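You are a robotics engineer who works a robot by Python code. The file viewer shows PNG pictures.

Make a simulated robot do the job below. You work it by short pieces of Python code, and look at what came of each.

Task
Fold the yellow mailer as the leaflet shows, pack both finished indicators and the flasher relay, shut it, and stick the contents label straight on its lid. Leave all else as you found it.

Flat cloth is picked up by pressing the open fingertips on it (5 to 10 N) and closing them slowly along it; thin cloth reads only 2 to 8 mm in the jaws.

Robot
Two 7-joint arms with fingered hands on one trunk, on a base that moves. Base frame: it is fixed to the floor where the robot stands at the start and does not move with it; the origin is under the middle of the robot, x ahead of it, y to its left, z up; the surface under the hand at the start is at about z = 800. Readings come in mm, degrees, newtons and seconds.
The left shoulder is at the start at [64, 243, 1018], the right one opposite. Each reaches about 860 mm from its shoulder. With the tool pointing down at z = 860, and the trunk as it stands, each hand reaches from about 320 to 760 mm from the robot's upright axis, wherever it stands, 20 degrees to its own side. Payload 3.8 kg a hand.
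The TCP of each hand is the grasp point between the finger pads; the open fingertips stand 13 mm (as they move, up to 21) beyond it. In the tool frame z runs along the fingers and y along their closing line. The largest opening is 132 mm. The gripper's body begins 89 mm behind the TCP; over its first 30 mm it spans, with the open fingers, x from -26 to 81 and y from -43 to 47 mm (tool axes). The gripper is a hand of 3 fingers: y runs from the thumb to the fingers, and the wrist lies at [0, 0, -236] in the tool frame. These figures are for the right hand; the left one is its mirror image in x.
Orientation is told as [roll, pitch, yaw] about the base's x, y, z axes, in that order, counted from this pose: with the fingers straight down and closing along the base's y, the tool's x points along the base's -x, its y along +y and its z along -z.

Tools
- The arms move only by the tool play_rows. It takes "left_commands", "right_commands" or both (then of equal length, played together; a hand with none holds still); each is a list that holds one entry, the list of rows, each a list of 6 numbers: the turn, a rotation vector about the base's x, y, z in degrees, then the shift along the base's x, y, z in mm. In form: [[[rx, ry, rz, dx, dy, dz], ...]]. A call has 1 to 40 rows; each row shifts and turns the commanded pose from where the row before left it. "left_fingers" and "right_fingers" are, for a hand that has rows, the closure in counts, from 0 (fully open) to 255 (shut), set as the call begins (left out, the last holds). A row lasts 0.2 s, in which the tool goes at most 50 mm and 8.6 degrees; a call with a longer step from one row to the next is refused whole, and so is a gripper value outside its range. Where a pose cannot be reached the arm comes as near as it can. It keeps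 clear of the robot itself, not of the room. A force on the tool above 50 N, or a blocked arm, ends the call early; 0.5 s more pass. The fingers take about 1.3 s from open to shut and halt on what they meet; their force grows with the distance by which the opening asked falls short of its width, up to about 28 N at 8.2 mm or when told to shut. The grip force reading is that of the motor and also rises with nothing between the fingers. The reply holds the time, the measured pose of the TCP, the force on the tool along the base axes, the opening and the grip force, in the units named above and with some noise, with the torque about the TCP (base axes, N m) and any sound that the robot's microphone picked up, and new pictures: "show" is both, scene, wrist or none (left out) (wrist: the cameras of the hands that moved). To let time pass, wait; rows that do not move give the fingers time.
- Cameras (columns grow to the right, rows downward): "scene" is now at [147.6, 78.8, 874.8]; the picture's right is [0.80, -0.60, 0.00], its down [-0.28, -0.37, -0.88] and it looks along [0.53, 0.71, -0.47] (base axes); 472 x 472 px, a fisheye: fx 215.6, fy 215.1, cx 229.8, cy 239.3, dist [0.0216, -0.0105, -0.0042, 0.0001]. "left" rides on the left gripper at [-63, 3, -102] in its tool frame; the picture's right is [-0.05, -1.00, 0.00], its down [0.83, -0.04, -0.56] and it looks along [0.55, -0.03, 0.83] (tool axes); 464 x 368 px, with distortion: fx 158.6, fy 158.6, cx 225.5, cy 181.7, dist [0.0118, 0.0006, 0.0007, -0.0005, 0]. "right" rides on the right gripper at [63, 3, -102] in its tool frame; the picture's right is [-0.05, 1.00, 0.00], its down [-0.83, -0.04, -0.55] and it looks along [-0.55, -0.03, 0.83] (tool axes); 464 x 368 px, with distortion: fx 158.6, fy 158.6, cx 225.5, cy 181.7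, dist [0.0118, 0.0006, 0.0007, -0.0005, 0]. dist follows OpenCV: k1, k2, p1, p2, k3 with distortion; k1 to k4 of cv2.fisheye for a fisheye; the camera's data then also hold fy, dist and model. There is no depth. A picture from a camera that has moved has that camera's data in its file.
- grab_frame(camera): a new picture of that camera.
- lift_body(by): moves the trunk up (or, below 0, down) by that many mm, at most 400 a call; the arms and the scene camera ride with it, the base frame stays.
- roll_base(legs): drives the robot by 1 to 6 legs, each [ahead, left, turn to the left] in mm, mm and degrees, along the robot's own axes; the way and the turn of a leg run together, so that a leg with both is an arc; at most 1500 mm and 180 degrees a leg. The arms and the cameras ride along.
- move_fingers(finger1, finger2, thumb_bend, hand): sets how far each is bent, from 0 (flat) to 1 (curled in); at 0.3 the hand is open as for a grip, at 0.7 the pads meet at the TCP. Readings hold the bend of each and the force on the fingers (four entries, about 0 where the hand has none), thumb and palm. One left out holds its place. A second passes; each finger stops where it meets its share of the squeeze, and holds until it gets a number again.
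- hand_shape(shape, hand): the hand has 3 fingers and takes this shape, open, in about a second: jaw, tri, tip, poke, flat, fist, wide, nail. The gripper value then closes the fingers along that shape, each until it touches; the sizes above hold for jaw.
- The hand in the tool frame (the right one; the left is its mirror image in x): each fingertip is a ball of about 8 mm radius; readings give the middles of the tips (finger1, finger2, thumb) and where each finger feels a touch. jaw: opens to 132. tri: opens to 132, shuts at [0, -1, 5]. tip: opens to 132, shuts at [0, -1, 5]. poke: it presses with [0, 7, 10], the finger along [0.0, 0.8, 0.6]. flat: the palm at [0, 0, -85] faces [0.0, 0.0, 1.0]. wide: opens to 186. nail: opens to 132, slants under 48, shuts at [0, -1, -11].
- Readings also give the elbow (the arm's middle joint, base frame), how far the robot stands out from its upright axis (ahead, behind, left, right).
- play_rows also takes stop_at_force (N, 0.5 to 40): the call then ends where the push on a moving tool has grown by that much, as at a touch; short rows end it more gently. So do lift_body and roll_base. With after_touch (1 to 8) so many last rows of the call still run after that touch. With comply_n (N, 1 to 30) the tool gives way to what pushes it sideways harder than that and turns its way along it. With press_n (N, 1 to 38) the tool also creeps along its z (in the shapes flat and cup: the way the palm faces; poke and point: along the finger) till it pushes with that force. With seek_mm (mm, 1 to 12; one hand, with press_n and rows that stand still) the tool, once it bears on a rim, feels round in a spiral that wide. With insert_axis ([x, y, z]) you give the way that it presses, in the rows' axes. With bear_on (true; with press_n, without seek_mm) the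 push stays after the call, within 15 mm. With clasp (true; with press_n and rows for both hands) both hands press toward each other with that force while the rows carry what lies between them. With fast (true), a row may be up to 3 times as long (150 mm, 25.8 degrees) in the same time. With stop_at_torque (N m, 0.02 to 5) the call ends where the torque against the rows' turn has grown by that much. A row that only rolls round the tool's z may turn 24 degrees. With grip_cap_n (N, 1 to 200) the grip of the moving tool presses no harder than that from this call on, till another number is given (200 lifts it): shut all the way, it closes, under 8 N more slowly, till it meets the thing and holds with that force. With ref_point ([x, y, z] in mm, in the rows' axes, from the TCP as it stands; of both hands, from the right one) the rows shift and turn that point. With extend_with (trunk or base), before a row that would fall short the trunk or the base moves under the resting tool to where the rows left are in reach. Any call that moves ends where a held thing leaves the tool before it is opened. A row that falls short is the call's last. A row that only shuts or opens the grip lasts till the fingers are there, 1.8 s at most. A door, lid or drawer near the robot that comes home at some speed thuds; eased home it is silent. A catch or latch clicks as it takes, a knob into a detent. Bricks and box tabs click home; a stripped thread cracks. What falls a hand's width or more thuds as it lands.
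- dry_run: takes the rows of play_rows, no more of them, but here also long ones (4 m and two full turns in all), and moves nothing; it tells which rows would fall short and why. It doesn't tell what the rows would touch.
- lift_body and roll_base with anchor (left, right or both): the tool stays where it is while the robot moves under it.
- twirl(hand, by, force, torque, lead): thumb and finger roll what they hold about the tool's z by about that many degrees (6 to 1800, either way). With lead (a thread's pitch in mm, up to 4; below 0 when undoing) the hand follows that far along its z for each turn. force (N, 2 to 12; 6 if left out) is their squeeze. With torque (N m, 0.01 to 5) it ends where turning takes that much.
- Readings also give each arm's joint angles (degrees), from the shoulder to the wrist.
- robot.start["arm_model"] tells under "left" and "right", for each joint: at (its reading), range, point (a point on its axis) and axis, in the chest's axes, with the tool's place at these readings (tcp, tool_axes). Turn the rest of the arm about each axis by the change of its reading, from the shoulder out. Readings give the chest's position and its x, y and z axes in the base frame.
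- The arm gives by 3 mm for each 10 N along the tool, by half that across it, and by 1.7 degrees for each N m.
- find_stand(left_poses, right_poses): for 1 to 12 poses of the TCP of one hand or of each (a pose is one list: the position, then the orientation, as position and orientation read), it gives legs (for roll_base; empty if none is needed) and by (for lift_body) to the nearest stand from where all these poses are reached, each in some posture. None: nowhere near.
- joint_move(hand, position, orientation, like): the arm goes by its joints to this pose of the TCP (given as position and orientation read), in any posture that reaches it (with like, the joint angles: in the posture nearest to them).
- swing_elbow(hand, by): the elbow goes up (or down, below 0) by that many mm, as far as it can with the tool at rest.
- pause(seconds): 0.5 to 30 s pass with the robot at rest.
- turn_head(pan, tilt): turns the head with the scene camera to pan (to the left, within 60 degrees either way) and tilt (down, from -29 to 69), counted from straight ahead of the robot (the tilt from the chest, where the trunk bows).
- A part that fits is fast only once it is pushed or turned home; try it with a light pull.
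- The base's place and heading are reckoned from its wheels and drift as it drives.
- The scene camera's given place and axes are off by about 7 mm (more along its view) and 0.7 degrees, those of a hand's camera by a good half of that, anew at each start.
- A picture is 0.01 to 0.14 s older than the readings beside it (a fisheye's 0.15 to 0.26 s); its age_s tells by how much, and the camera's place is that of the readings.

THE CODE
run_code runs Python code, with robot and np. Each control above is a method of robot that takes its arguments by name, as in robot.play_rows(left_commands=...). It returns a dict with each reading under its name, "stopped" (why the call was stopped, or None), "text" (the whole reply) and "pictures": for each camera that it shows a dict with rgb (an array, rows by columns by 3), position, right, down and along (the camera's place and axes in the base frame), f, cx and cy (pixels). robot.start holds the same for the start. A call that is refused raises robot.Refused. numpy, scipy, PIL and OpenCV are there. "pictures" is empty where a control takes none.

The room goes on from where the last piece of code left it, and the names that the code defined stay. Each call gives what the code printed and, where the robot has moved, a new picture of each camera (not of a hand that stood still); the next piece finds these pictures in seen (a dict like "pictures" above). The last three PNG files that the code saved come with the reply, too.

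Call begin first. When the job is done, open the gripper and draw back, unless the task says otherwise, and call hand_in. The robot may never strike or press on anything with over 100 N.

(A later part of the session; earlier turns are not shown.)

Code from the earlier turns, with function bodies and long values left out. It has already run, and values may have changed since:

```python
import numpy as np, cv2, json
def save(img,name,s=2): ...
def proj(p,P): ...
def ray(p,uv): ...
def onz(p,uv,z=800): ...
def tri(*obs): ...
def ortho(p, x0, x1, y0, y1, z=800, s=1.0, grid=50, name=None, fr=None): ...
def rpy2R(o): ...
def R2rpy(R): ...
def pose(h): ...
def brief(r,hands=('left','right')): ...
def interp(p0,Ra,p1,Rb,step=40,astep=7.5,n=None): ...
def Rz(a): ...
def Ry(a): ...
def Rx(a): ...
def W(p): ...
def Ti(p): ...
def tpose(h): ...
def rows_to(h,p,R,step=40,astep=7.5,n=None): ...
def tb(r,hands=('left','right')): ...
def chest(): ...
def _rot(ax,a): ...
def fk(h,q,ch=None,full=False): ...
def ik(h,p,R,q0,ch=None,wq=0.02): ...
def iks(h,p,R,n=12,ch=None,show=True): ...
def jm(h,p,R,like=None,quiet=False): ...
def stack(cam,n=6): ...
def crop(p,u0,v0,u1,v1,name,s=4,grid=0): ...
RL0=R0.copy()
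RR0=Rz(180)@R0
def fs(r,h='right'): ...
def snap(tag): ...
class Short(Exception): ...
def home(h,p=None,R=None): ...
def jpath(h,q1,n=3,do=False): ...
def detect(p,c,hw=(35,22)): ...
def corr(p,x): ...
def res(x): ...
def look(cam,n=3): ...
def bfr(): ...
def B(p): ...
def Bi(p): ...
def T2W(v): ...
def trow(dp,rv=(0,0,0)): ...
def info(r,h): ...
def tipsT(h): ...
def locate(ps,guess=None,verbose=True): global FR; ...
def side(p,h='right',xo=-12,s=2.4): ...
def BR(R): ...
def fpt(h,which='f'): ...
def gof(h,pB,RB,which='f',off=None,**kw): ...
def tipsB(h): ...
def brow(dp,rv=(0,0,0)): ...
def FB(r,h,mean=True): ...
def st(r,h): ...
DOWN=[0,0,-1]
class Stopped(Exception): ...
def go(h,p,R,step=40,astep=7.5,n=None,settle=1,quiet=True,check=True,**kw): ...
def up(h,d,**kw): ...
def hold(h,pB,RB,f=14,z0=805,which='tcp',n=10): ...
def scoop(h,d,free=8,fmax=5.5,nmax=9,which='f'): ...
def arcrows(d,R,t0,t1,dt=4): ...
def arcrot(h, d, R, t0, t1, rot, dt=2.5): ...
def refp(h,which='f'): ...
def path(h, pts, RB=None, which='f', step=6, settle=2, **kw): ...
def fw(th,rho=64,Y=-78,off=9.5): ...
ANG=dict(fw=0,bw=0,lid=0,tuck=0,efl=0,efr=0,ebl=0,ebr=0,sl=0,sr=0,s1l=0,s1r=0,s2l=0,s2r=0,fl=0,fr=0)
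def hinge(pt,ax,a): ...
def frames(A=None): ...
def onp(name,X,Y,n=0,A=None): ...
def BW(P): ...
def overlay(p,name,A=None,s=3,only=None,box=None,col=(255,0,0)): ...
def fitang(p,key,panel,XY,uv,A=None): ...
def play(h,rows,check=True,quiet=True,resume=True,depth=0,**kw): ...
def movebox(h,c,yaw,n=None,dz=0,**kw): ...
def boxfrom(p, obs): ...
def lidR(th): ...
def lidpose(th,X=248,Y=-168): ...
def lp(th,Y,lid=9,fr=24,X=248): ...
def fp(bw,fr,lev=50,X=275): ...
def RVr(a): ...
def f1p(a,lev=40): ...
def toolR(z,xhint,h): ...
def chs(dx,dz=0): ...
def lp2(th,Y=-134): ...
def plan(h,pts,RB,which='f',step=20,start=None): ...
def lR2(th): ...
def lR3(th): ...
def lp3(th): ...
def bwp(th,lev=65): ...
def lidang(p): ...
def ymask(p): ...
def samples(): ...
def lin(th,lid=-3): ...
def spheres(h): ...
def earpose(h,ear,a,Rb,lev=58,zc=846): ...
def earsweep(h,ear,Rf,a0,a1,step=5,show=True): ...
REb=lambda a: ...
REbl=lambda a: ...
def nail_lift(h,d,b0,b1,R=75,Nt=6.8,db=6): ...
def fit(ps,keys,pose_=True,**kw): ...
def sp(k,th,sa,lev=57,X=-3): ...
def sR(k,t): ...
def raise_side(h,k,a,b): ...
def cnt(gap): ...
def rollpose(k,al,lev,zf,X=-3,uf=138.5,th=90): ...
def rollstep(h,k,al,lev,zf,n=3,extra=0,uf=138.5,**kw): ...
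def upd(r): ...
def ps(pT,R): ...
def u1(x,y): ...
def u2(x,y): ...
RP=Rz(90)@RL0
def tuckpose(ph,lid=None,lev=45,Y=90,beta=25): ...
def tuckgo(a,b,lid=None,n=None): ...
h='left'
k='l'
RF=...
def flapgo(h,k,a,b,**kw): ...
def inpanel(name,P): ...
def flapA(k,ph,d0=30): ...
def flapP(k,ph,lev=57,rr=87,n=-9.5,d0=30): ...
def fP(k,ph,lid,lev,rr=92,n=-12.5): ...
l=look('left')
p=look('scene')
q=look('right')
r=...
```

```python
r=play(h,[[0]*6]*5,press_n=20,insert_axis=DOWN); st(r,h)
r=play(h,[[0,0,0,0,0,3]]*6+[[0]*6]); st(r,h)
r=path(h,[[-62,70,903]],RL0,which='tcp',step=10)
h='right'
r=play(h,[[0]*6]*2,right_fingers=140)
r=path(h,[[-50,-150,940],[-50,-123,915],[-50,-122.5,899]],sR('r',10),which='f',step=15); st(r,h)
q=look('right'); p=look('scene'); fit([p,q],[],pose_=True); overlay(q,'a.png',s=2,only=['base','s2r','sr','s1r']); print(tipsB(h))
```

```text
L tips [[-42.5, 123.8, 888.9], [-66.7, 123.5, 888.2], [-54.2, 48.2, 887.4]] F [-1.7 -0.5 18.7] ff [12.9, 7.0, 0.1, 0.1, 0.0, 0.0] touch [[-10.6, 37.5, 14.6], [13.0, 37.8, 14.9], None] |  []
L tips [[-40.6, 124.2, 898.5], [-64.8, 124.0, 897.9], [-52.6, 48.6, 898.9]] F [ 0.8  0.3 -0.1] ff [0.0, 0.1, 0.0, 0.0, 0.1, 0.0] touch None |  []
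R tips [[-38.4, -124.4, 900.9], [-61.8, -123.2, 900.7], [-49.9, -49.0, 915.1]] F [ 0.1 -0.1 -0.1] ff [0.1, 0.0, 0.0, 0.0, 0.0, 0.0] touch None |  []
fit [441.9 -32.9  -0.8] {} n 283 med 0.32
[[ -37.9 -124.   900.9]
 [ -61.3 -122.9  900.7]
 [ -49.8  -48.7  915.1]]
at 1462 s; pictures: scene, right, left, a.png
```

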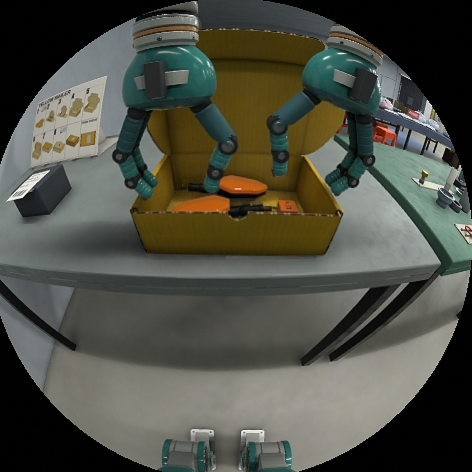

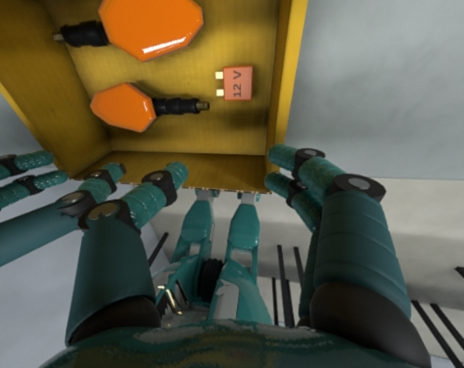

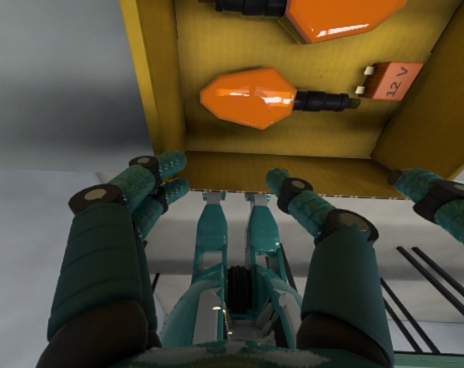

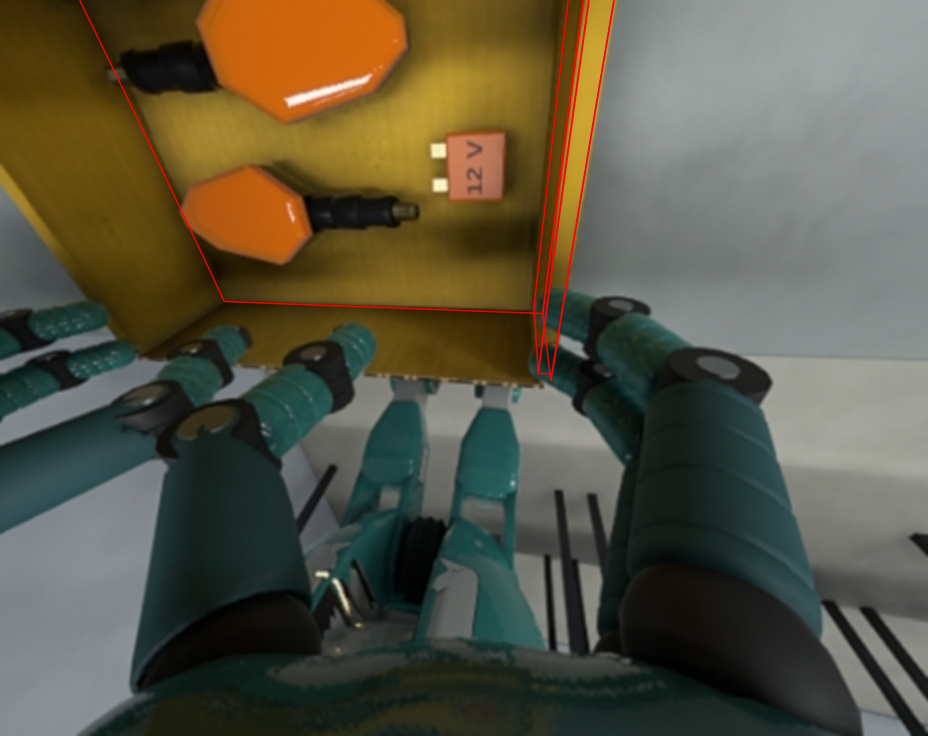

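```python
r=path(h,[[-50,-122,898]],sR('r',4),which='f',step=6); st(r,h)
r=play(h,[[0,0,0,0,0,-1]]*12,stop_at_force=1.5); st(r,h)
for f in (3,7,11,15,20):
    r=play(h,[[0]*6]*5,press_n=f,insert_axis=DOWN); st(r,h); print(Bi(Ti(r['right_position'])).round(1))
r=play(h,[[0,0,0,0,0,3]]*6+[[0]*6]); st(r,h)
```

```text
R tips [[-38.5, -120.9, 898.9], [-61.9, -119.8, 898.6], [-50.4, -44.5, 905.4]] F [0.  0.1 0. ] ff [0.0, 0.0, 0.0, 0.1, 0.0, 0.1] touch None |  []
R tips [[-37.6, -119.3, 890.8], [-61.8, -119.6, 890.3], [-50.3, -44.3, 897.1]] F [-0.8  0.7  0.1] ff [0.5, 0.0, 0.1, 0.1, 0.0, 0.0] touch [[7.3, 40.5, 13.2], None, None] | stopped in row 10 (right hand): the forc []
R tips [[-37.9, -120.7, 890.2], [-61.7, -119.6, 890.1], [-50.2, -44.3, 896.8]] F [-0.1  0.8  3.2] ff [3.2, 0.9, 0.1, 0.0, 0.1, 0.0] touch [[7.1, 40.3, 12.8], [-15.9, 39.8, 13.7], None] |  []
[-49.8 -82.9 897.9]
R tips [[-37.9, -119.5, 889.6], [-61.5, -119.8, 890.3], [-50.1, -43.8, 896.4]] F [-0.4  1.9  6.1] ff [3.3, 2.7, 0.0, 0.0, 0.0, 0.0] touch [[7.2, 39.9, 13.1], [-16.4, 39.8, 12.8], None] |  []
[-49.8 -82.5 897.6]
R tips [[-38.2, -120.9, 889.6], [-62.1, -119.8, 889.9], [-50.3, -45.2, 895.9]] F [-1.3  1.8  9.9] ff [5.8, 5.1, 0.0, 0.0, 0.0, 0.1] touch [[6.9, 39.6, 11.5], [-15.3, 40.3, 11.9], None] |  []
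[-50.  -83.9 897.3]
  >> heard: click, click
SOUND: heard: click, click
R tips [[-38.0, -120.7, 889.3], [-61.9, -119.7, 889.6], [-50.3, -45.1, 895.5]] F [-2.2  2.5 14.1] ff [7.3, 6.9, 0.0, 0.0, 0.0, 0.0] touch [[8.0, 40.0, 12.3], [-14.5, 40.6, 12.2], None] |  ['heard: click, click']
[-49.9 -83.7 897. ]
R tips [[-37.7, -117.4, 889.3], [-61.5, -118.2, 889.0], [-50.0, -41.8, 894.6]] F [-2.8  2.7 18.6] ff [5.9, 13.2, 0.0, 0.0, 0.0, 0.1] touch [[8.4, 41.2, 12.2], [-13.4, 41.2, 11.7], None] |  []
[-49.7 -80.4 896.3]
R tips [[-38.2, -119.6, 898.7], [-62.0, -120.4, 898.6], [-50.7, -44.1, 905.4]] F [-0.1  0.3  0. ] ff [0.1, 0.0, 0.0, 0.1, 0.1, 0.1] touch None |  []
at 1474 s; pictures: scene, right
```

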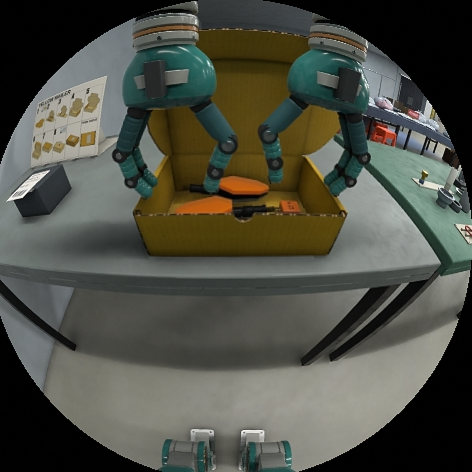

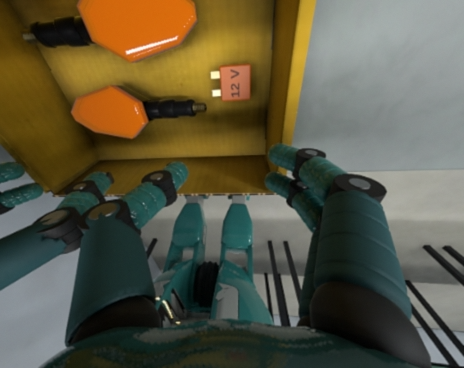

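```python
def presstest(h,X,Y,fs_=(4,9,14,20),R=None):
    k='l' if h=='left' else 'r'; s=1 if k=='l' else -1
    cam=look(h); p=look('scene'); fit([p,cam],[],pose_=True)
    r=path(h,[[X,s*Y,898]],sR(k,4) if R is None else R,which='f',step=6)
    r=play(h,[[0,0,0,0,0,-1]]*12,stop_at_force=1.5)
    for f in fs_:
        r=play(h,[[0]*6]*5,press_n=f,insert_axis=DOWN); st(r,h)
    r=play(h,[[0,0,0,0,0,3]]*7+[[0]*6]); return r
r=presstest('right',-50,122.5)
```

```text
fit [ 4.395e+02 -3.750e+01  4.000e-01] {} n 274 med 0.41
R tips [[-38.0, -121.6, 890.5], [-61.8, -122.3, 890.2], [-50.3, -46.0, 896.6]] F [-0.3 -0.5  4.1] ff [0.0, 3.9, 0.0, 0.0, 0.1, 0.1] touch [None, [-13.5, 37.6, 13.8], None] |  []
R tips [[-38.0, -121.3, 890.4], [-61.8, -122.0, 890.1], [-50.0, -45.7, 896.3]] F [-0.6 -0.4  8. ] ff [4.0, 4.9, 0.0, 0.1, 0.1, 0.0] touch [[10.0, 37.9, 15.1], [-12.8, 37.5, 14.5], None] |  []
R tips [[-36.2, -121.8, 890.4], [-60.8, -120.8, 890.3], [-48.3, -46.1, 895.8]] F [-0.7 -0.9 12.4] ff [3.7, 9.8, 0.1, 0.1, 0.0, 0.1] touch [[9.1, 38.5, 14.6], [-13.2, 38.6, 13.5], None] |  []
R tips [[-38.6, -122.3, 890.9], [-63.2, -121.3, 891.0], [-50.5, -46.6, 895.8]] F [-1.8 -0.9 18.6] ff [6.7, 12.7, 0.0, 0.1, 0.0, 0.0] touch [[9.2, 37.9, 13.5], [-12.6, 38.0, 14.0], None] |  []
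at 1484 s; pictures: scene, right
```

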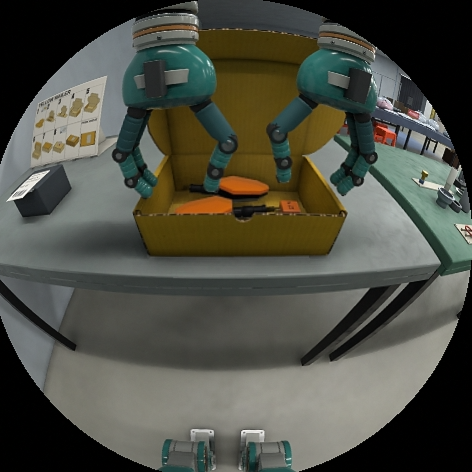

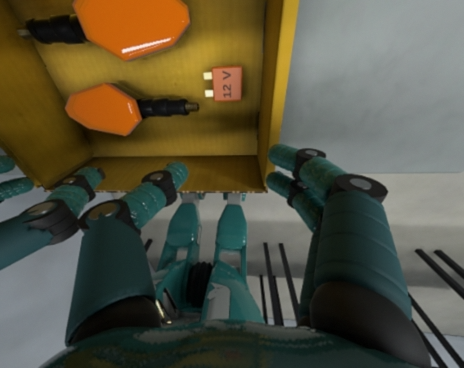

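```python
r=path('right',[[-55,-190,930],[-50,-260,980]],sR('r',20),which='f',step=20)
r=play('left',[[0]*6]*2,left_fingers=100)
RHl=Ry(-3)@RL0
r=path('left',[[-57,42,900]],RHl,which='tcp',step=15)
l=look('left'); p=look('scene'); q=look('right'); fit([p,l,q],['lid'],pose_=True)
_=ortho(l,-100,60,-140,140,z=830,s=3.5,name='a.png',fr=bfr())
r=path('left',[[-57,42,860]],RHl,which='tcp',step=12)
r=path('left',[[-57,42,826]],RHl,which='tcp',step=6,stop_at_force=2.5); st(r,'left')
r=hold('left',[-57,42],RHl,f=25,z0=825)
h='right';k='r'; RF=sR(k,58)
r=play(h,[[0]*6]*2,right_fingers=180)
Pq=fP(k,-4,ANG['lid'],58,rr=87,n=-26); print(Pq)
pts=[[20,-255,1000],[Pq[0],-228,Pq[2]+10],Pq]
print(robot.dry_run(right_commands=[plan(h,pts,[RF]*len(pts),which='t')])['text'])
r=path(h,pts,RF,which='t',step=20); st(r,h)
q=look('right'); p=look('scene'); fit([p,q],['lid','fr'],pose_=True); overlay(q,'b.png',s=2,only=['lid','tuck','fr','bw','sr'])
```

```text
fit [439.  -36.5   0.8] {'lid': 5.2} n 478 med 0.35
L tips [[-44.4, 91.2, 821.4], [-67.8, 90.6, 819.5], [-55.7, -5.7, 821.2]] F [ 0.  -0.1  0.1] ff [0.1, 0.0, 0.1, 0.0, 0.0, 0.0] touch None |  []
L tips [[-44.4, 86.8, 812.6], [-68.3, 88.5, 813.0], [-55.8, -10.1, 811.8]] F [-0.1  0.4 19.2] ff [0.1, 16.7, 0.0, 0.0, 8.0, 0.0] touch [None, [15.9, 52.2, 12.9], [4.7, -53.9, 13.3]] |  []
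[ 110.86776327 -173.0450466   968.22123109]
every row is in reach
right fingertips at the last pose, as now bent (base frame): [[612.0, -42.0, 920.0], [589.0, -50.0, 921.0], [590.0, -19.0, 969.0]]
R tips [[123.2, -204.7, 920.1], [98.5, -204.6, 921.3], [110.8, -174.1, 968.5]] F [-0.2  0.4  0. ] ff [0.0, 0.1, 0.0, 0.0, 0.1, 0.1] touch None |  []
fit [439.5 -36.9   0.8] {'lid': 4.8, 'fr': -3.2} n 545 med 0.42
at 1502 s; pictures: scene, right, left, a.png, b.png
```

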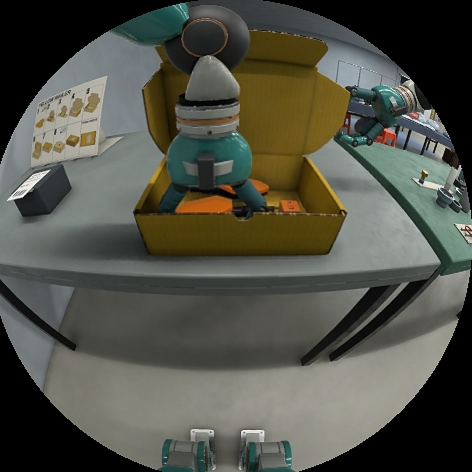

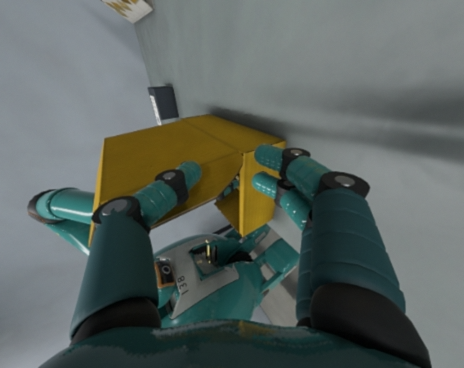

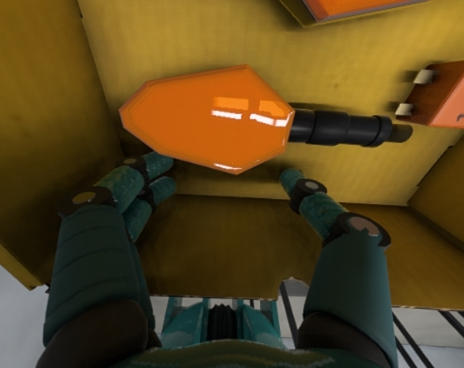

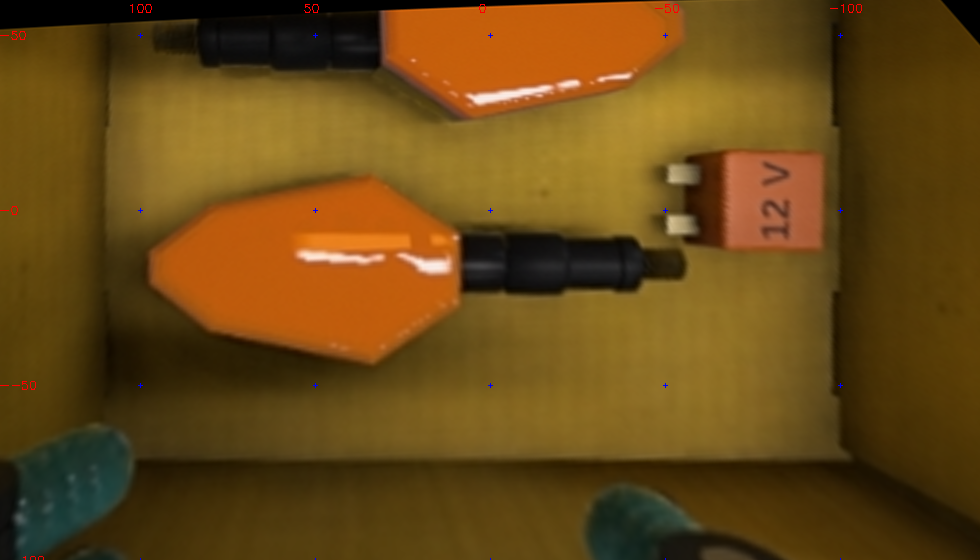

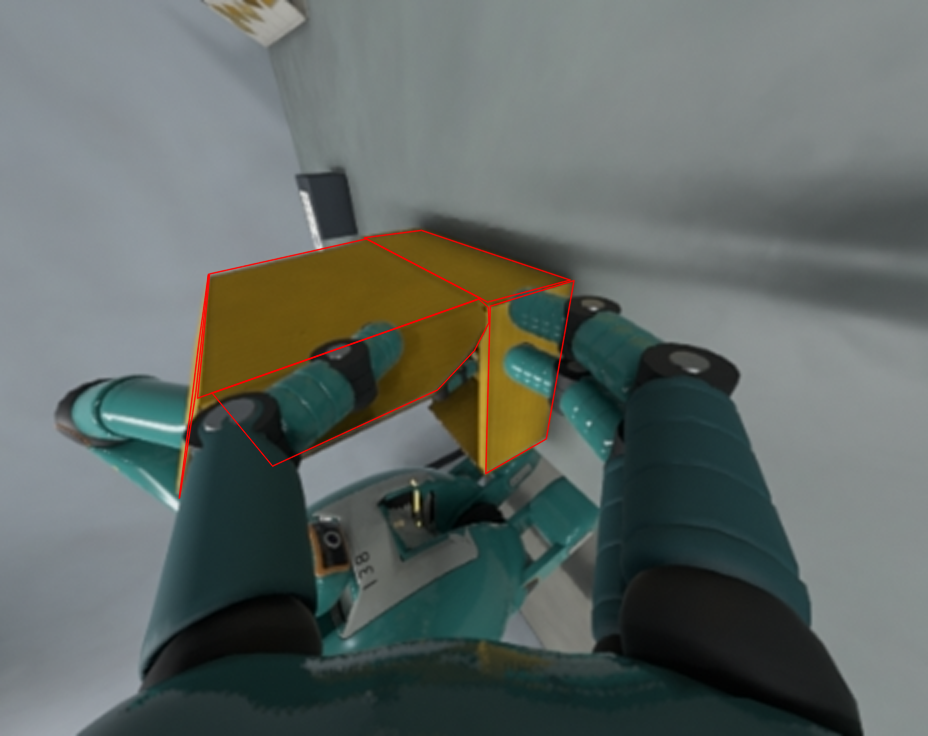

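```python
r=path(h,[fP(k,-2,5,58,87,-10),fP(k,6,11,58,87,-10),fP(k,16,15,58,87,-10.5),fP(k,30,16,58,87,-11)],RF,which='t',step=6,settle=3); st(r,h)
r=path(h,[fP(k,40,16,57,87,-11.5),fP(k,50,14.5,56,87,-12)],RF,which='t',step=6,settle=3); st(r,h)
q=look('right'); p=look('scene'); ANG.update(fr=48,lid=15); fit([p,q],['lid','fr'],pose_=True); overlay(q,'b.png',s=2,only=['lid','tuck','fr','bw','sr']); print(inpanel('fr',tipsB(h)[2]))
overlay(p,'a.png',s=3,box=(60,0,420,280))
```

```text
R tips [[58.9, -203.6, 910.5], [34.2, -203.2, 911.7], [46.8, -172.9, 958.9]] F [ 2.  -0.2  0.2] ff [0.0, 0.0, 0.1, 0.0, 1.3, 0.0] touch [None, None, [-5.9, -32.4, 13.7]] |  []
R tips [[44.0, -193.4, 907.2], [19.3, -193.2, 908.6], [31.6, -164.0, 954.7]] F [ 1.4 -2.   0. ] ff [0.0, 0.0, 0.1, 0.0, 2.1, 0.0] touch [None, None, [-5.4, -31.5, 13.6]] |  []
fit [440.7 -36.9   1. ] {'lid': 16.4, 'fr': 46.1} n 647 med 0.51
[ 249.77917944 -175.19894977   -9.50902283]
at 1507 s; pictures: scene, right, b.png, a.png
```

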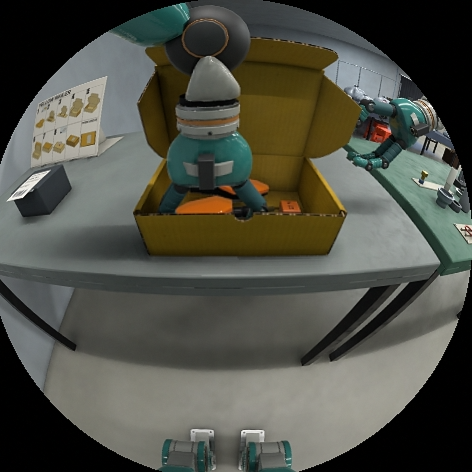

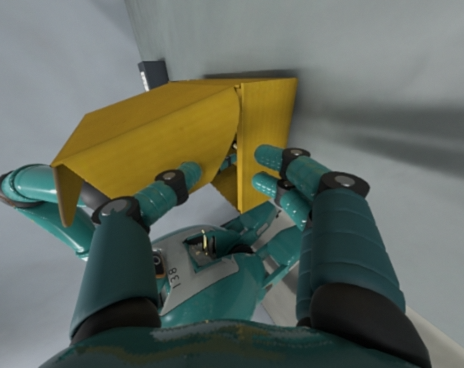

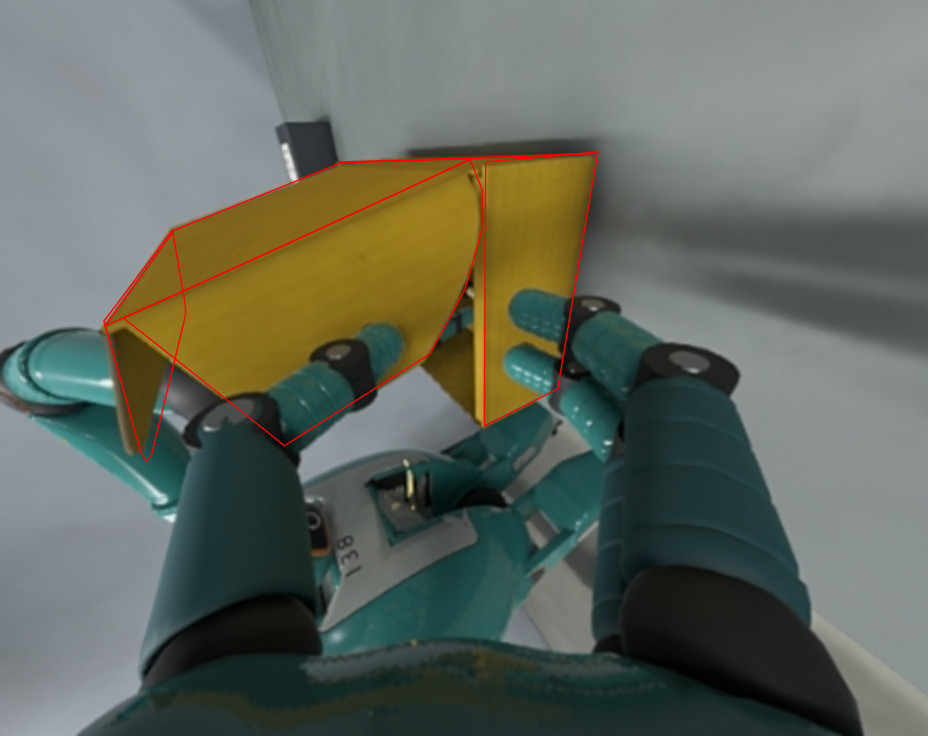

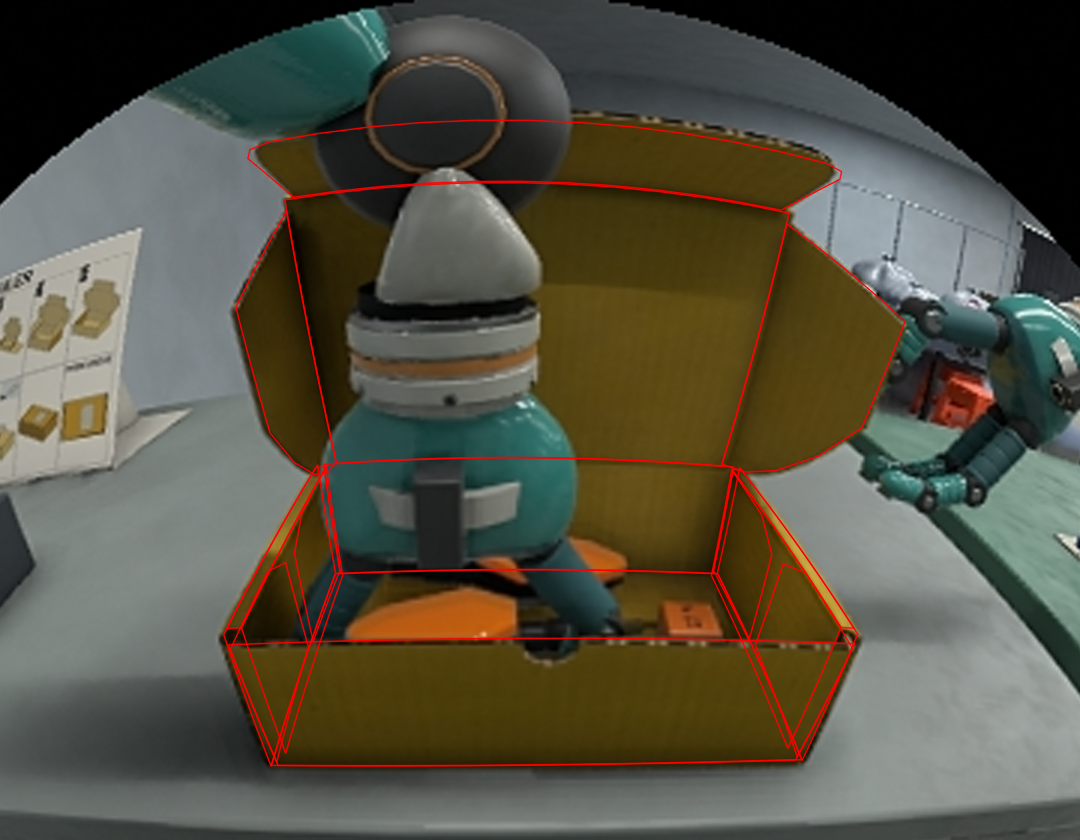

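```python
r=path(h,[fP(k,60,14,54,88,-11.5),fP(k,72,11,52,89,-12),fP(k,85,7,50,90,-12),fP(k,97,4,48,91,-12)],RF,which='t',step=5,settle=3); st(r,h)
r=path(h,[fP(k,108,3,46),fP(k,119,2,45)],RF,which='t',step=4,settle=3); st(r,h)
q=look('right'); p=look('scene'); ANG.update(fr=119,lid=3); fit([p,q],['lid','fr'],pose_=True); print(inpanel('fr',tipsB(h)[2]))
overlay(p,'b.png',s=3,box=(60,0,420,280))
r=path(h,[fP(k,105,3,45),fP(k,92,4,45),fP(k,80,4,45),fP(k,80,4,45,n=-32)],RF,which='t',step=5,settle=2); st(r,h)
q=look('right'); p=look('scene'); ANG.update(fr=82,lid=5); fit([p,q],['lid','fr','fl','tuck'],pose_=True)
overlay(p,'a.png',s=3,box=(60,0,420,280))
```

```text
R tips [[45.3, -151.6, 920.8], [20.6, -151.3, 921.9], [32.4, -122.2, 968.2]] F [-0.6 -2.5 -0.8] ff [0.1, 0.1, 0.0, 0.0, 2.4, 0.1] touch [None, None, [4.7, -30.8, 14.2]] |  []
R tips [[53.9, -136.5, 925.3], [29.3, -136.2, 926.6], [41.4, -106.8, 974.0]] F [-0.9 -2.5 -0.9] ff [0.1, 0.0, 0.0, 0.1, 2.8, 0.0] touch [None, None, [5.0, -31.4, 13.3]] |  []
fit [440.5 -37.5   0.7] {'lid': 2.3, 'fr': 123.6} n 573 med 0.49
[ 257.62564632 -158.94889077  -14.62531391]
R tips [[55.8, -185.3, 921.5], [31.1, -185.1, 922.7], [43.0, -155.5, 970.1]] F [ 0.  -0.3  0.2] ff [0.0, 0.0, 0.1, 0.1, 0.0, 0.1] touch None |  []
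fit [439.8 -36.8   0.8] {'lid': 6.2, 'fr': 80.7, 'fl': 84.6, 'tuck': 55.8} n 582 med 0.43
at 1515 s; pictures: scene, right, b.png, a.png
```

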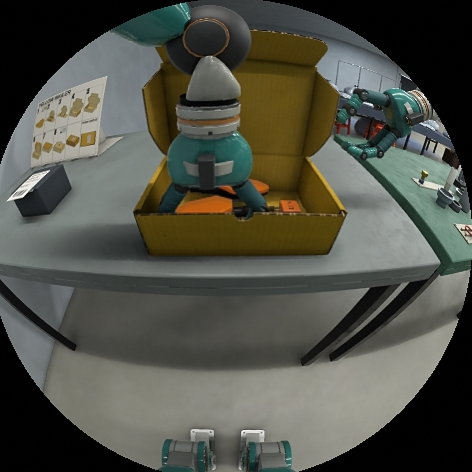

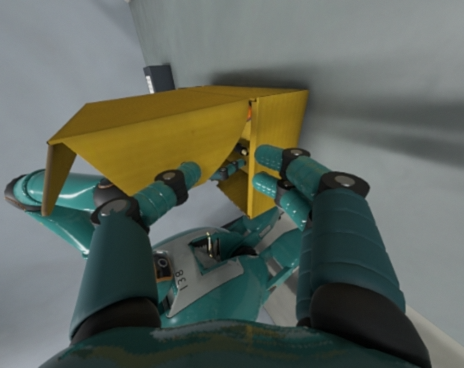

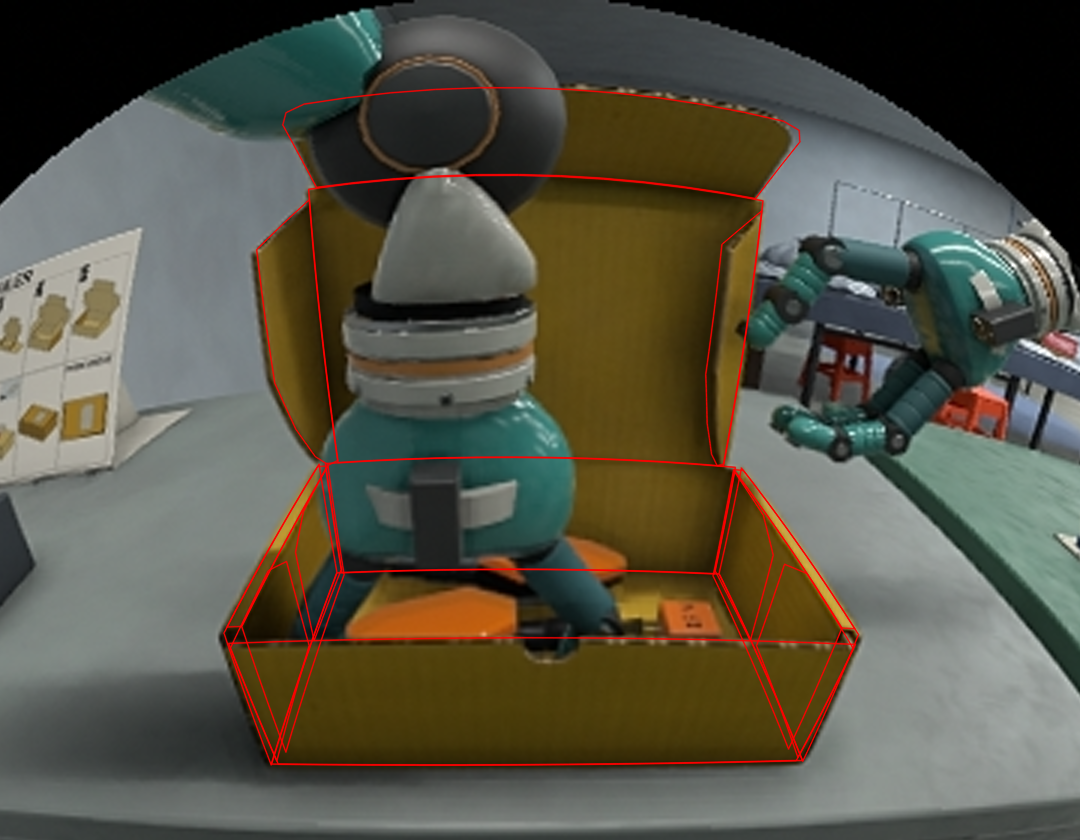

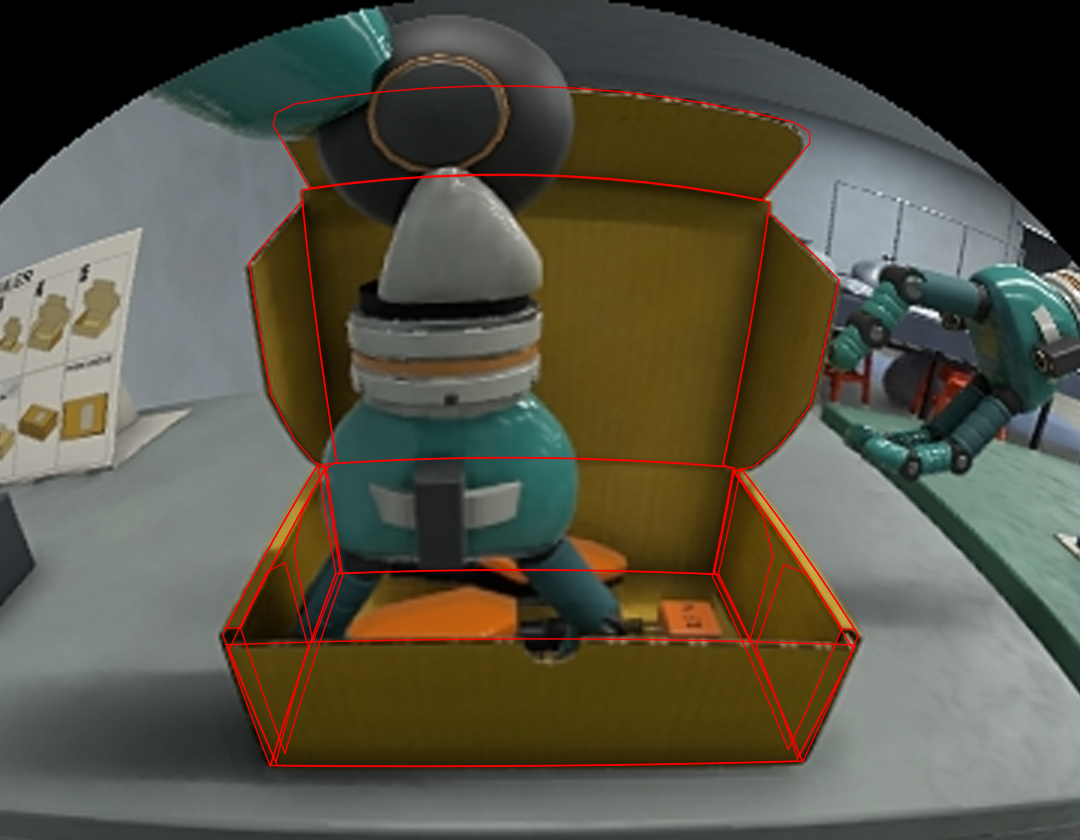

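```python
r=path(h,[fP(k,82,5,45),fP(k,97,4,45),fP(k,110,3,45),fP(k,123,1.5,45)],RF,which='t',step=5,settle=3); st(r,h)
r=path(h,[fP(k,105,3,45),fP(k,92,4,45),fP(k,82,4,45),fP(k,82,4,45,n=-34)],RF,which='t',step=5,settle=2)
q=look('right'); p=look('scene'); fit([p,q],['lid','fr','fl','tuck'],pose_=True)
r=go('right',[430,-330,1020],sR('r',25),step=25)
h='left'
r=play(h,[[0,0,0,0,0,4]]*4+[[0,0,0,0,0,15]]*5+[[0]*6]); st(r,h)
r=play(h,[[0]*6]*2,left_fingers=170)
r=path(h,[[-86,40,915]],RL0,which='tcp',step=15)
r=path(h,[[-88,40,915]],Rz(45)@RL0,which='tcp',step=15)
r=path(h,[[-88,42,915]],RP,which='tcp',step=15); tb(r,(h,))
l=look('left'); p=look('scene'); fit([p,l],['fw'],pose_=True); overlay(l,'a.png',s=2,only=['base','fw','sl','fl'])
```

```text
R tips [[54.5, -134.2, 920.3], [29.8, -133.7, 921.5], [42.0, -104.5, 969.0]] F [-0.7 -2.7 -0.3] ff [0.0, 0.0, 0.0, 0.1, 2.8, 0.0] touch [None, None, [4.6, -31.6, 13.7]] |  []
fit [440.9 -37.5   0.8] {'lid': 6.9, 'fr': 89.0, 'fl': 83.9, 'tuck': 54.6} n 565 med 0.56
L tips [[-45.7, 87.9, 892.8], [-69.3, 87.3, 891.1], [-57.5, -9.3, 891.7]] F [-0.2  0.7  0.6] ff [0.0, 0.0, 0.0, 0.0, 0.1, 0.0] touch None |  []
t 1533.8 stopped: None
  left [350.8   4.3 913.9] [-0.1  0.  90.8] F [ 0.7 -0.5  1.1] w 43.1 g 0.1 J [125, 34, -118, 107, -67, 48, 82]
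  > left joints allow a turn about the tool's z of: [260.0, -130.0]
fit [438.8 -36.7   0.8] {'fw': 88.0} n 454 med 0.51
at 1534 s; pictures: scene, right, left, a.png
```

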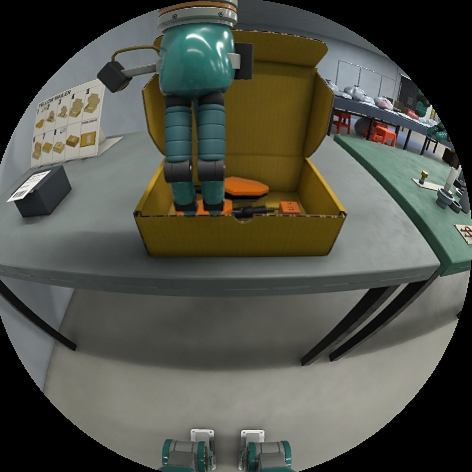

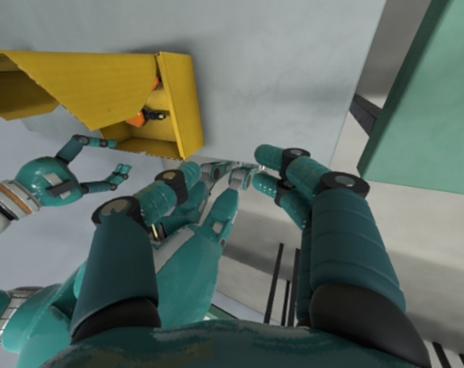

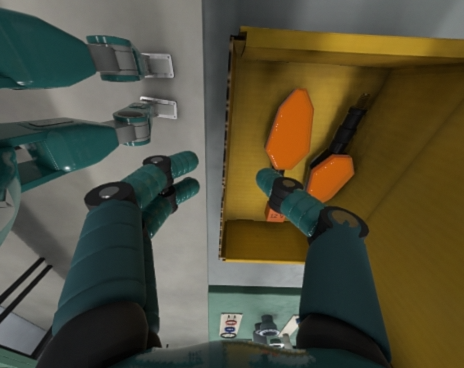

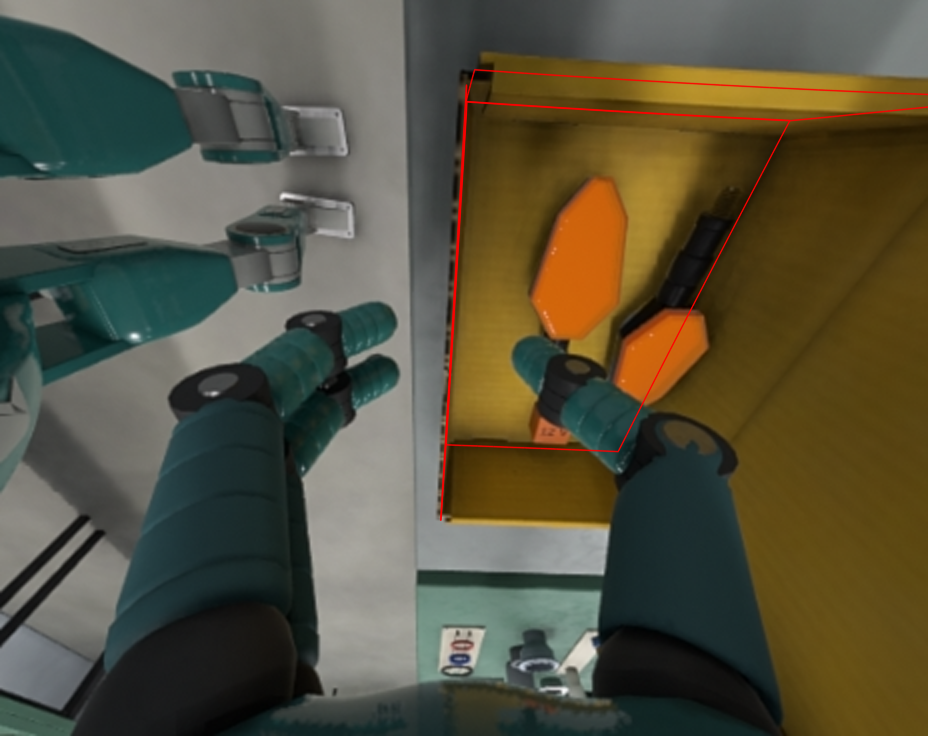

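```python
r=path(h,[[-87.5,42,864]],RP,which='tcp',step=8,stop_at_force=3); st(r,h)
r=play(h,[[0]*6]*3,left_fingers=220)
r=play(h,[[0]*6]*4,left_fingers=255,grip_cap_n=24); st(r,h)
r=movebox(h,(470,-25),0,dz=0.5)
r=movebox(h,(470,-18),-45,n=16)
r=movebox(h,(468,-10),-90,n=16)
p=look('scene'); fit([p],[],pose_=True); overlay(p,'a.png',s=2)
```

```text
L tips [[-116.4, 54.9, 859.7], [-116.0, 30.6, 859.4], [-56.7, 43.1, 861.0]] F [-0.2  0.3 -0.2] ff [0.0, 0.0, 0.1, 0.1, 0.0, 0.0] touch None |  []
L tips [[-93.9, 55.2, 859.3], [-94.7, 30.1, 860.7], [-81.0, 42.7, 861.5]] F [0.  0.  0.1] ff [11.4, 10.3, 0.0, 0.0, 21.9, 0.1] touch [[-11.0, 2.1, 5.4], [11.8, 2.4, 3.6], [0.0, -0.7, 5.1]] |  []
L tips [[-94.2, 53.5, 860.0], [-95.0, 28.1, 860.4], [-81.2, 41.0, 862.1]] F [-0.   0.1  0.1] ff [11.2, 11.1, 0.0, 0.1, 22.0, 0.1] touch [[-10.9, 2.0, 5.0], [12.1, 3.7, 3.8], [0.6, -1.2, 4.2]] |  []
L tips [[-96.8, 54.5, 860.3], [-95.7, 30.0, 861.4], [-82.6, 42.0, 861.8]] F [ 0.1  0.3 -0.3] ff [13.5, 9.0, 0.0, 0.0, 22.4, 0.1] touch [[-12.4, 2.4, 5.6], [11.3, 1.8, 4.3], [-0.4, -1.1, 4.5]] |  []
L tips [[-96.0, 55.0, 860.4], [-95.0, 30.5, 861.6], [-81.9, 42.5, 862.0]] F [0.3 0.7 0.1] ff [13.8, 9.2, 0.0, 0.1, 22.8, 0.1] touch [[-12.0, 3.2, 4.8], [10.6, 1.4, 3.9], [-0.1, -0.9, 3.7]] |  []
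fit [474.9 -13.9 -86.7] {} n 283 med 0.66
at 1548 s; pictures: scene, left, a.png
```

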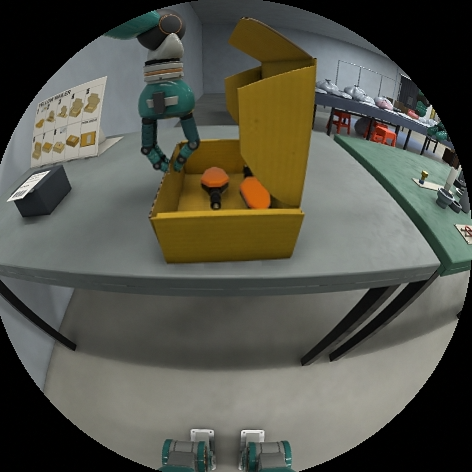

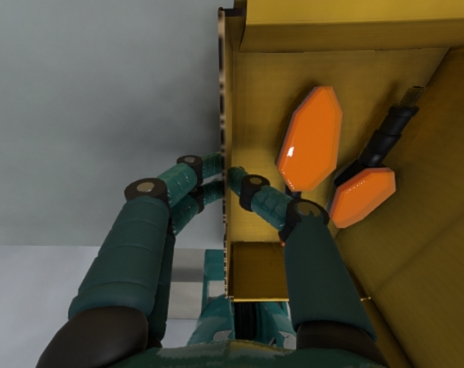

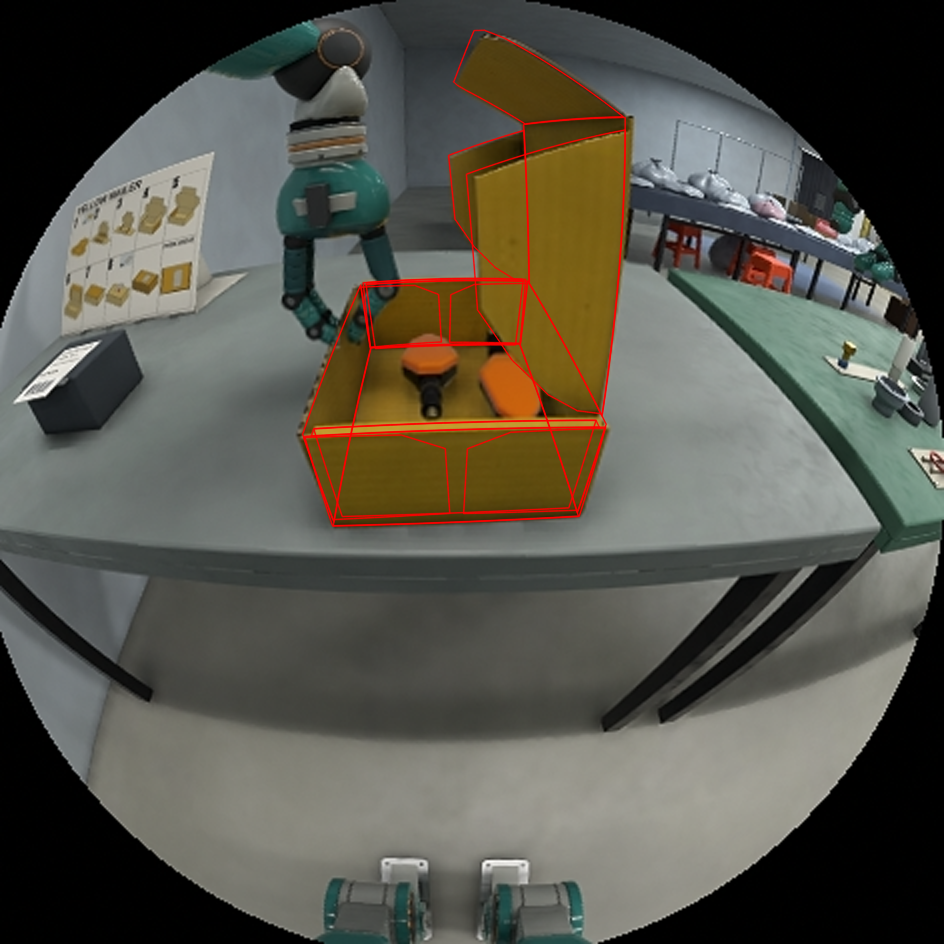

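```python
def S_(k,t): return Rz(90)@sR(k,t)
r=play(h,[[0]*6]*3,left_fingers=170)
r=play(h,[[0,0,0,0,0,10]]*5+[[0]*6])
r=path(h,[[-150,20,905]],S_('l',30),which='tcp',step=20)
r=play(h,[[0]*6]*2,left_fingers=212)
r=play('right',[[0]*6]*2,right_fingers=108)
def lidP(lid,rr,Y=0,n=-11): return onp('lid',162.5+rr,Y,n,{'lid':lid})
r=path('right',[[200,0,990]],S_('r',47),which='t',step=25)
l=look('left'); q=look('right'); p=look('scene'); fit([p,l,q],['lid','tuck','fl','fr','fw','bw'],pose_=True); overlay(p,'a.png',s=3,box=(100,0,400,280))
print(lidP(ANG['lid'],75),lidP(56,75))
pts=[lidP(ANG['lid'],75,n=-25)]+[lidP(a,75) for a in (20,40,56,70)]
print(robot.dry_run(right_commands=[plan('right',pts,[S_('r',47)]*5,which='t')])['text'])
print(robot.dry_run(left_commands=[plan('left',[[-130,0,848],[-98,0,848]],[S_('l',52)]*2,which='t')])['text'])
```

```text
fit [475.3 -13.3 -86.2] {'lid': 2.8, 'tuck': 59.4, 'fl': 81.6, 'fr': 97.9, 'fw': 86.5, 'bw': 90.5} n 655 med 0.47
[ 90.49230011   0.         955.00262311] [ 27.306984     0.         930.04627325]
every row is in reach
right fingertips at the last pose, as now bent (base frame): [[496.0, 72.0, 845.0], [474.0, 63.0, 845.0], [461.0, 126.0, 913.0]]
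every row is in reach
left fingertips at the last pose, as now bent (base frame): [[417.0, 258.0, 817.0], [395.0, 249.0, 817.0], [415.0, 232.0, 848.0]]
at 1558 s; pictures: scene, right, left, a.png
```

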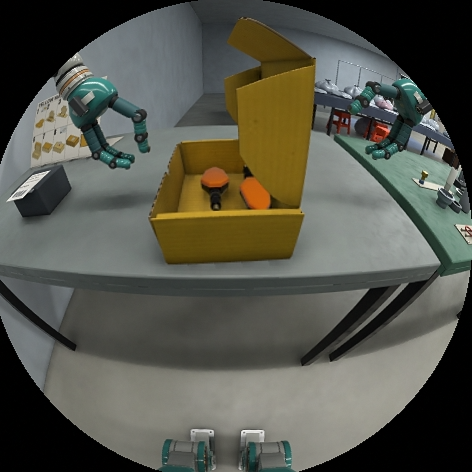

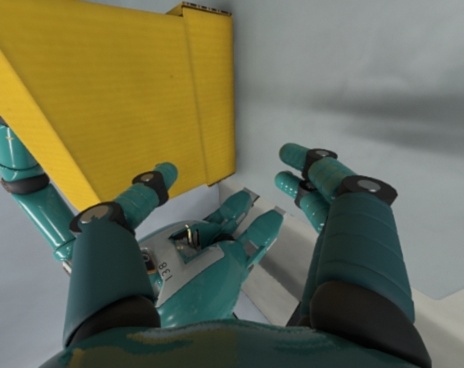

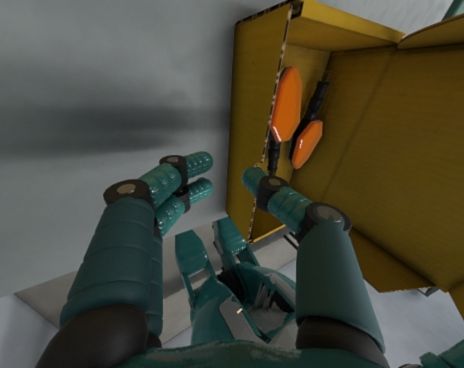

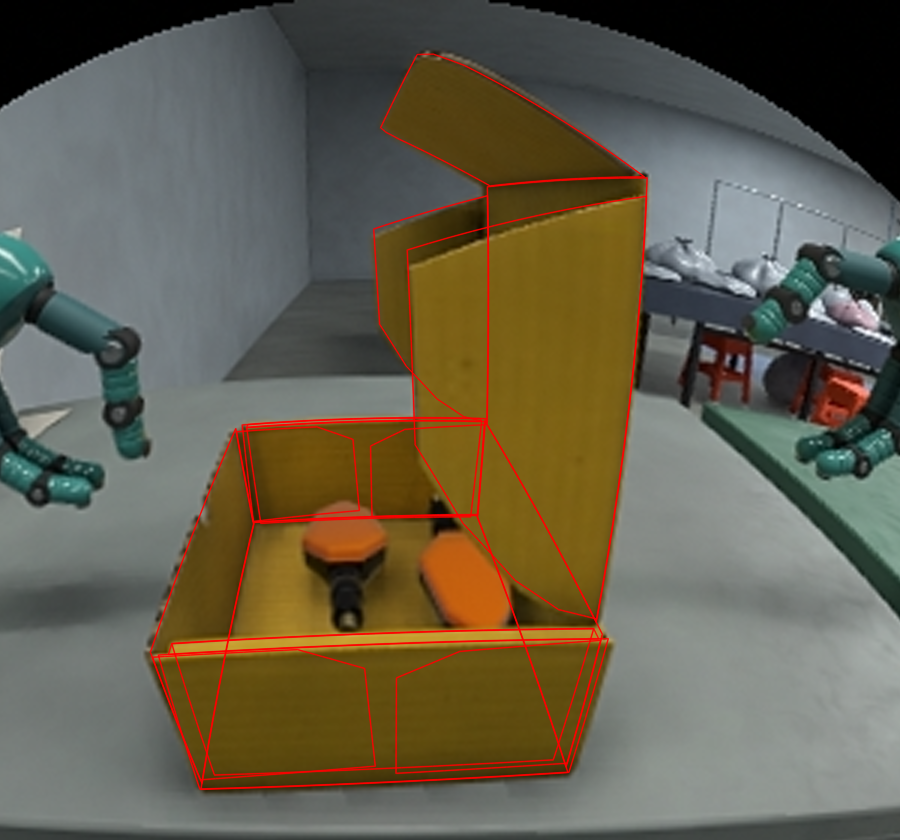

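```python
ANG.update(fr=89,fl=84,bw=89,lid=4.3)
r=path('left',[[-130,0,850],[-100,0,847]],S_('l',52),which='t',step=10); st(r,'left')
RC=S_('r',47)
r=path('right',[lidP(4.3,75,n=-30),lidP(4.3,75,n=-14)],RC,which='t',step=12)
def lidgo(a,b,rr=75,n=-11.5):
    ts=np.linspace(a,b,max(2,int(abs(b-a)/3))+1)
    r=path('right',[lidP(t,rr,n=n) for t in ts],RC,which='t',step=5,settle=3); print(b,end=' '); st(r,'right'); print('    L',FB(r,'left'),r['left_finger forces']); return r
r=lidgo(4.3,18); r=lidgo(18,30)
p=look('scene'); l=look('left'); overlay(p,'a.png',A={'lid':30},s=3,box=(100,0,400,280))
```

```text
L tips [[-122.4, 11.4, 815.5], [-122.9, -12.5, 815.3], [-99.8, -0.3, 846.4]] F [ 0.3 -0.3 -0.2] ff [0.0, 0.0, 0.0, 0.1, 0.1, 0.1] touch None |  []
18 R tips [[140.5, 13.6, 886.8], [140.7, -10.9, 886.0], [78.5, 1.0, 954.2]] F [ 1.7  0.7 -0.1] ff [0.1, 0.0, 0.0, 0.0, 1.7, 0.0] touch [None, None, [-1.2, -51.6, 13.1]] |  []
    L [-1.1  0.2  0.1] [0.0, 0.0, 0.0, 0.0, 1.9, 0.0]
30 R tips [[119.1, 12.1, 883.4], [119.3, -12.4, 882.6], [57.8, -0.5, 952.2]] F [3.5 0.1 1.2] ff [0.0, 0.1, 0.0, 0.0, 3.8, 0.0] touch [None, None, [-0.2, -53.5, 13.1]] |  []
    L [-3.3 -0.2 -0.4] [0.0, 0.0, 0.1, 0.0, 3.4, 0.1]
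at 1567 s; pictures: scene, right, left, a.png
```

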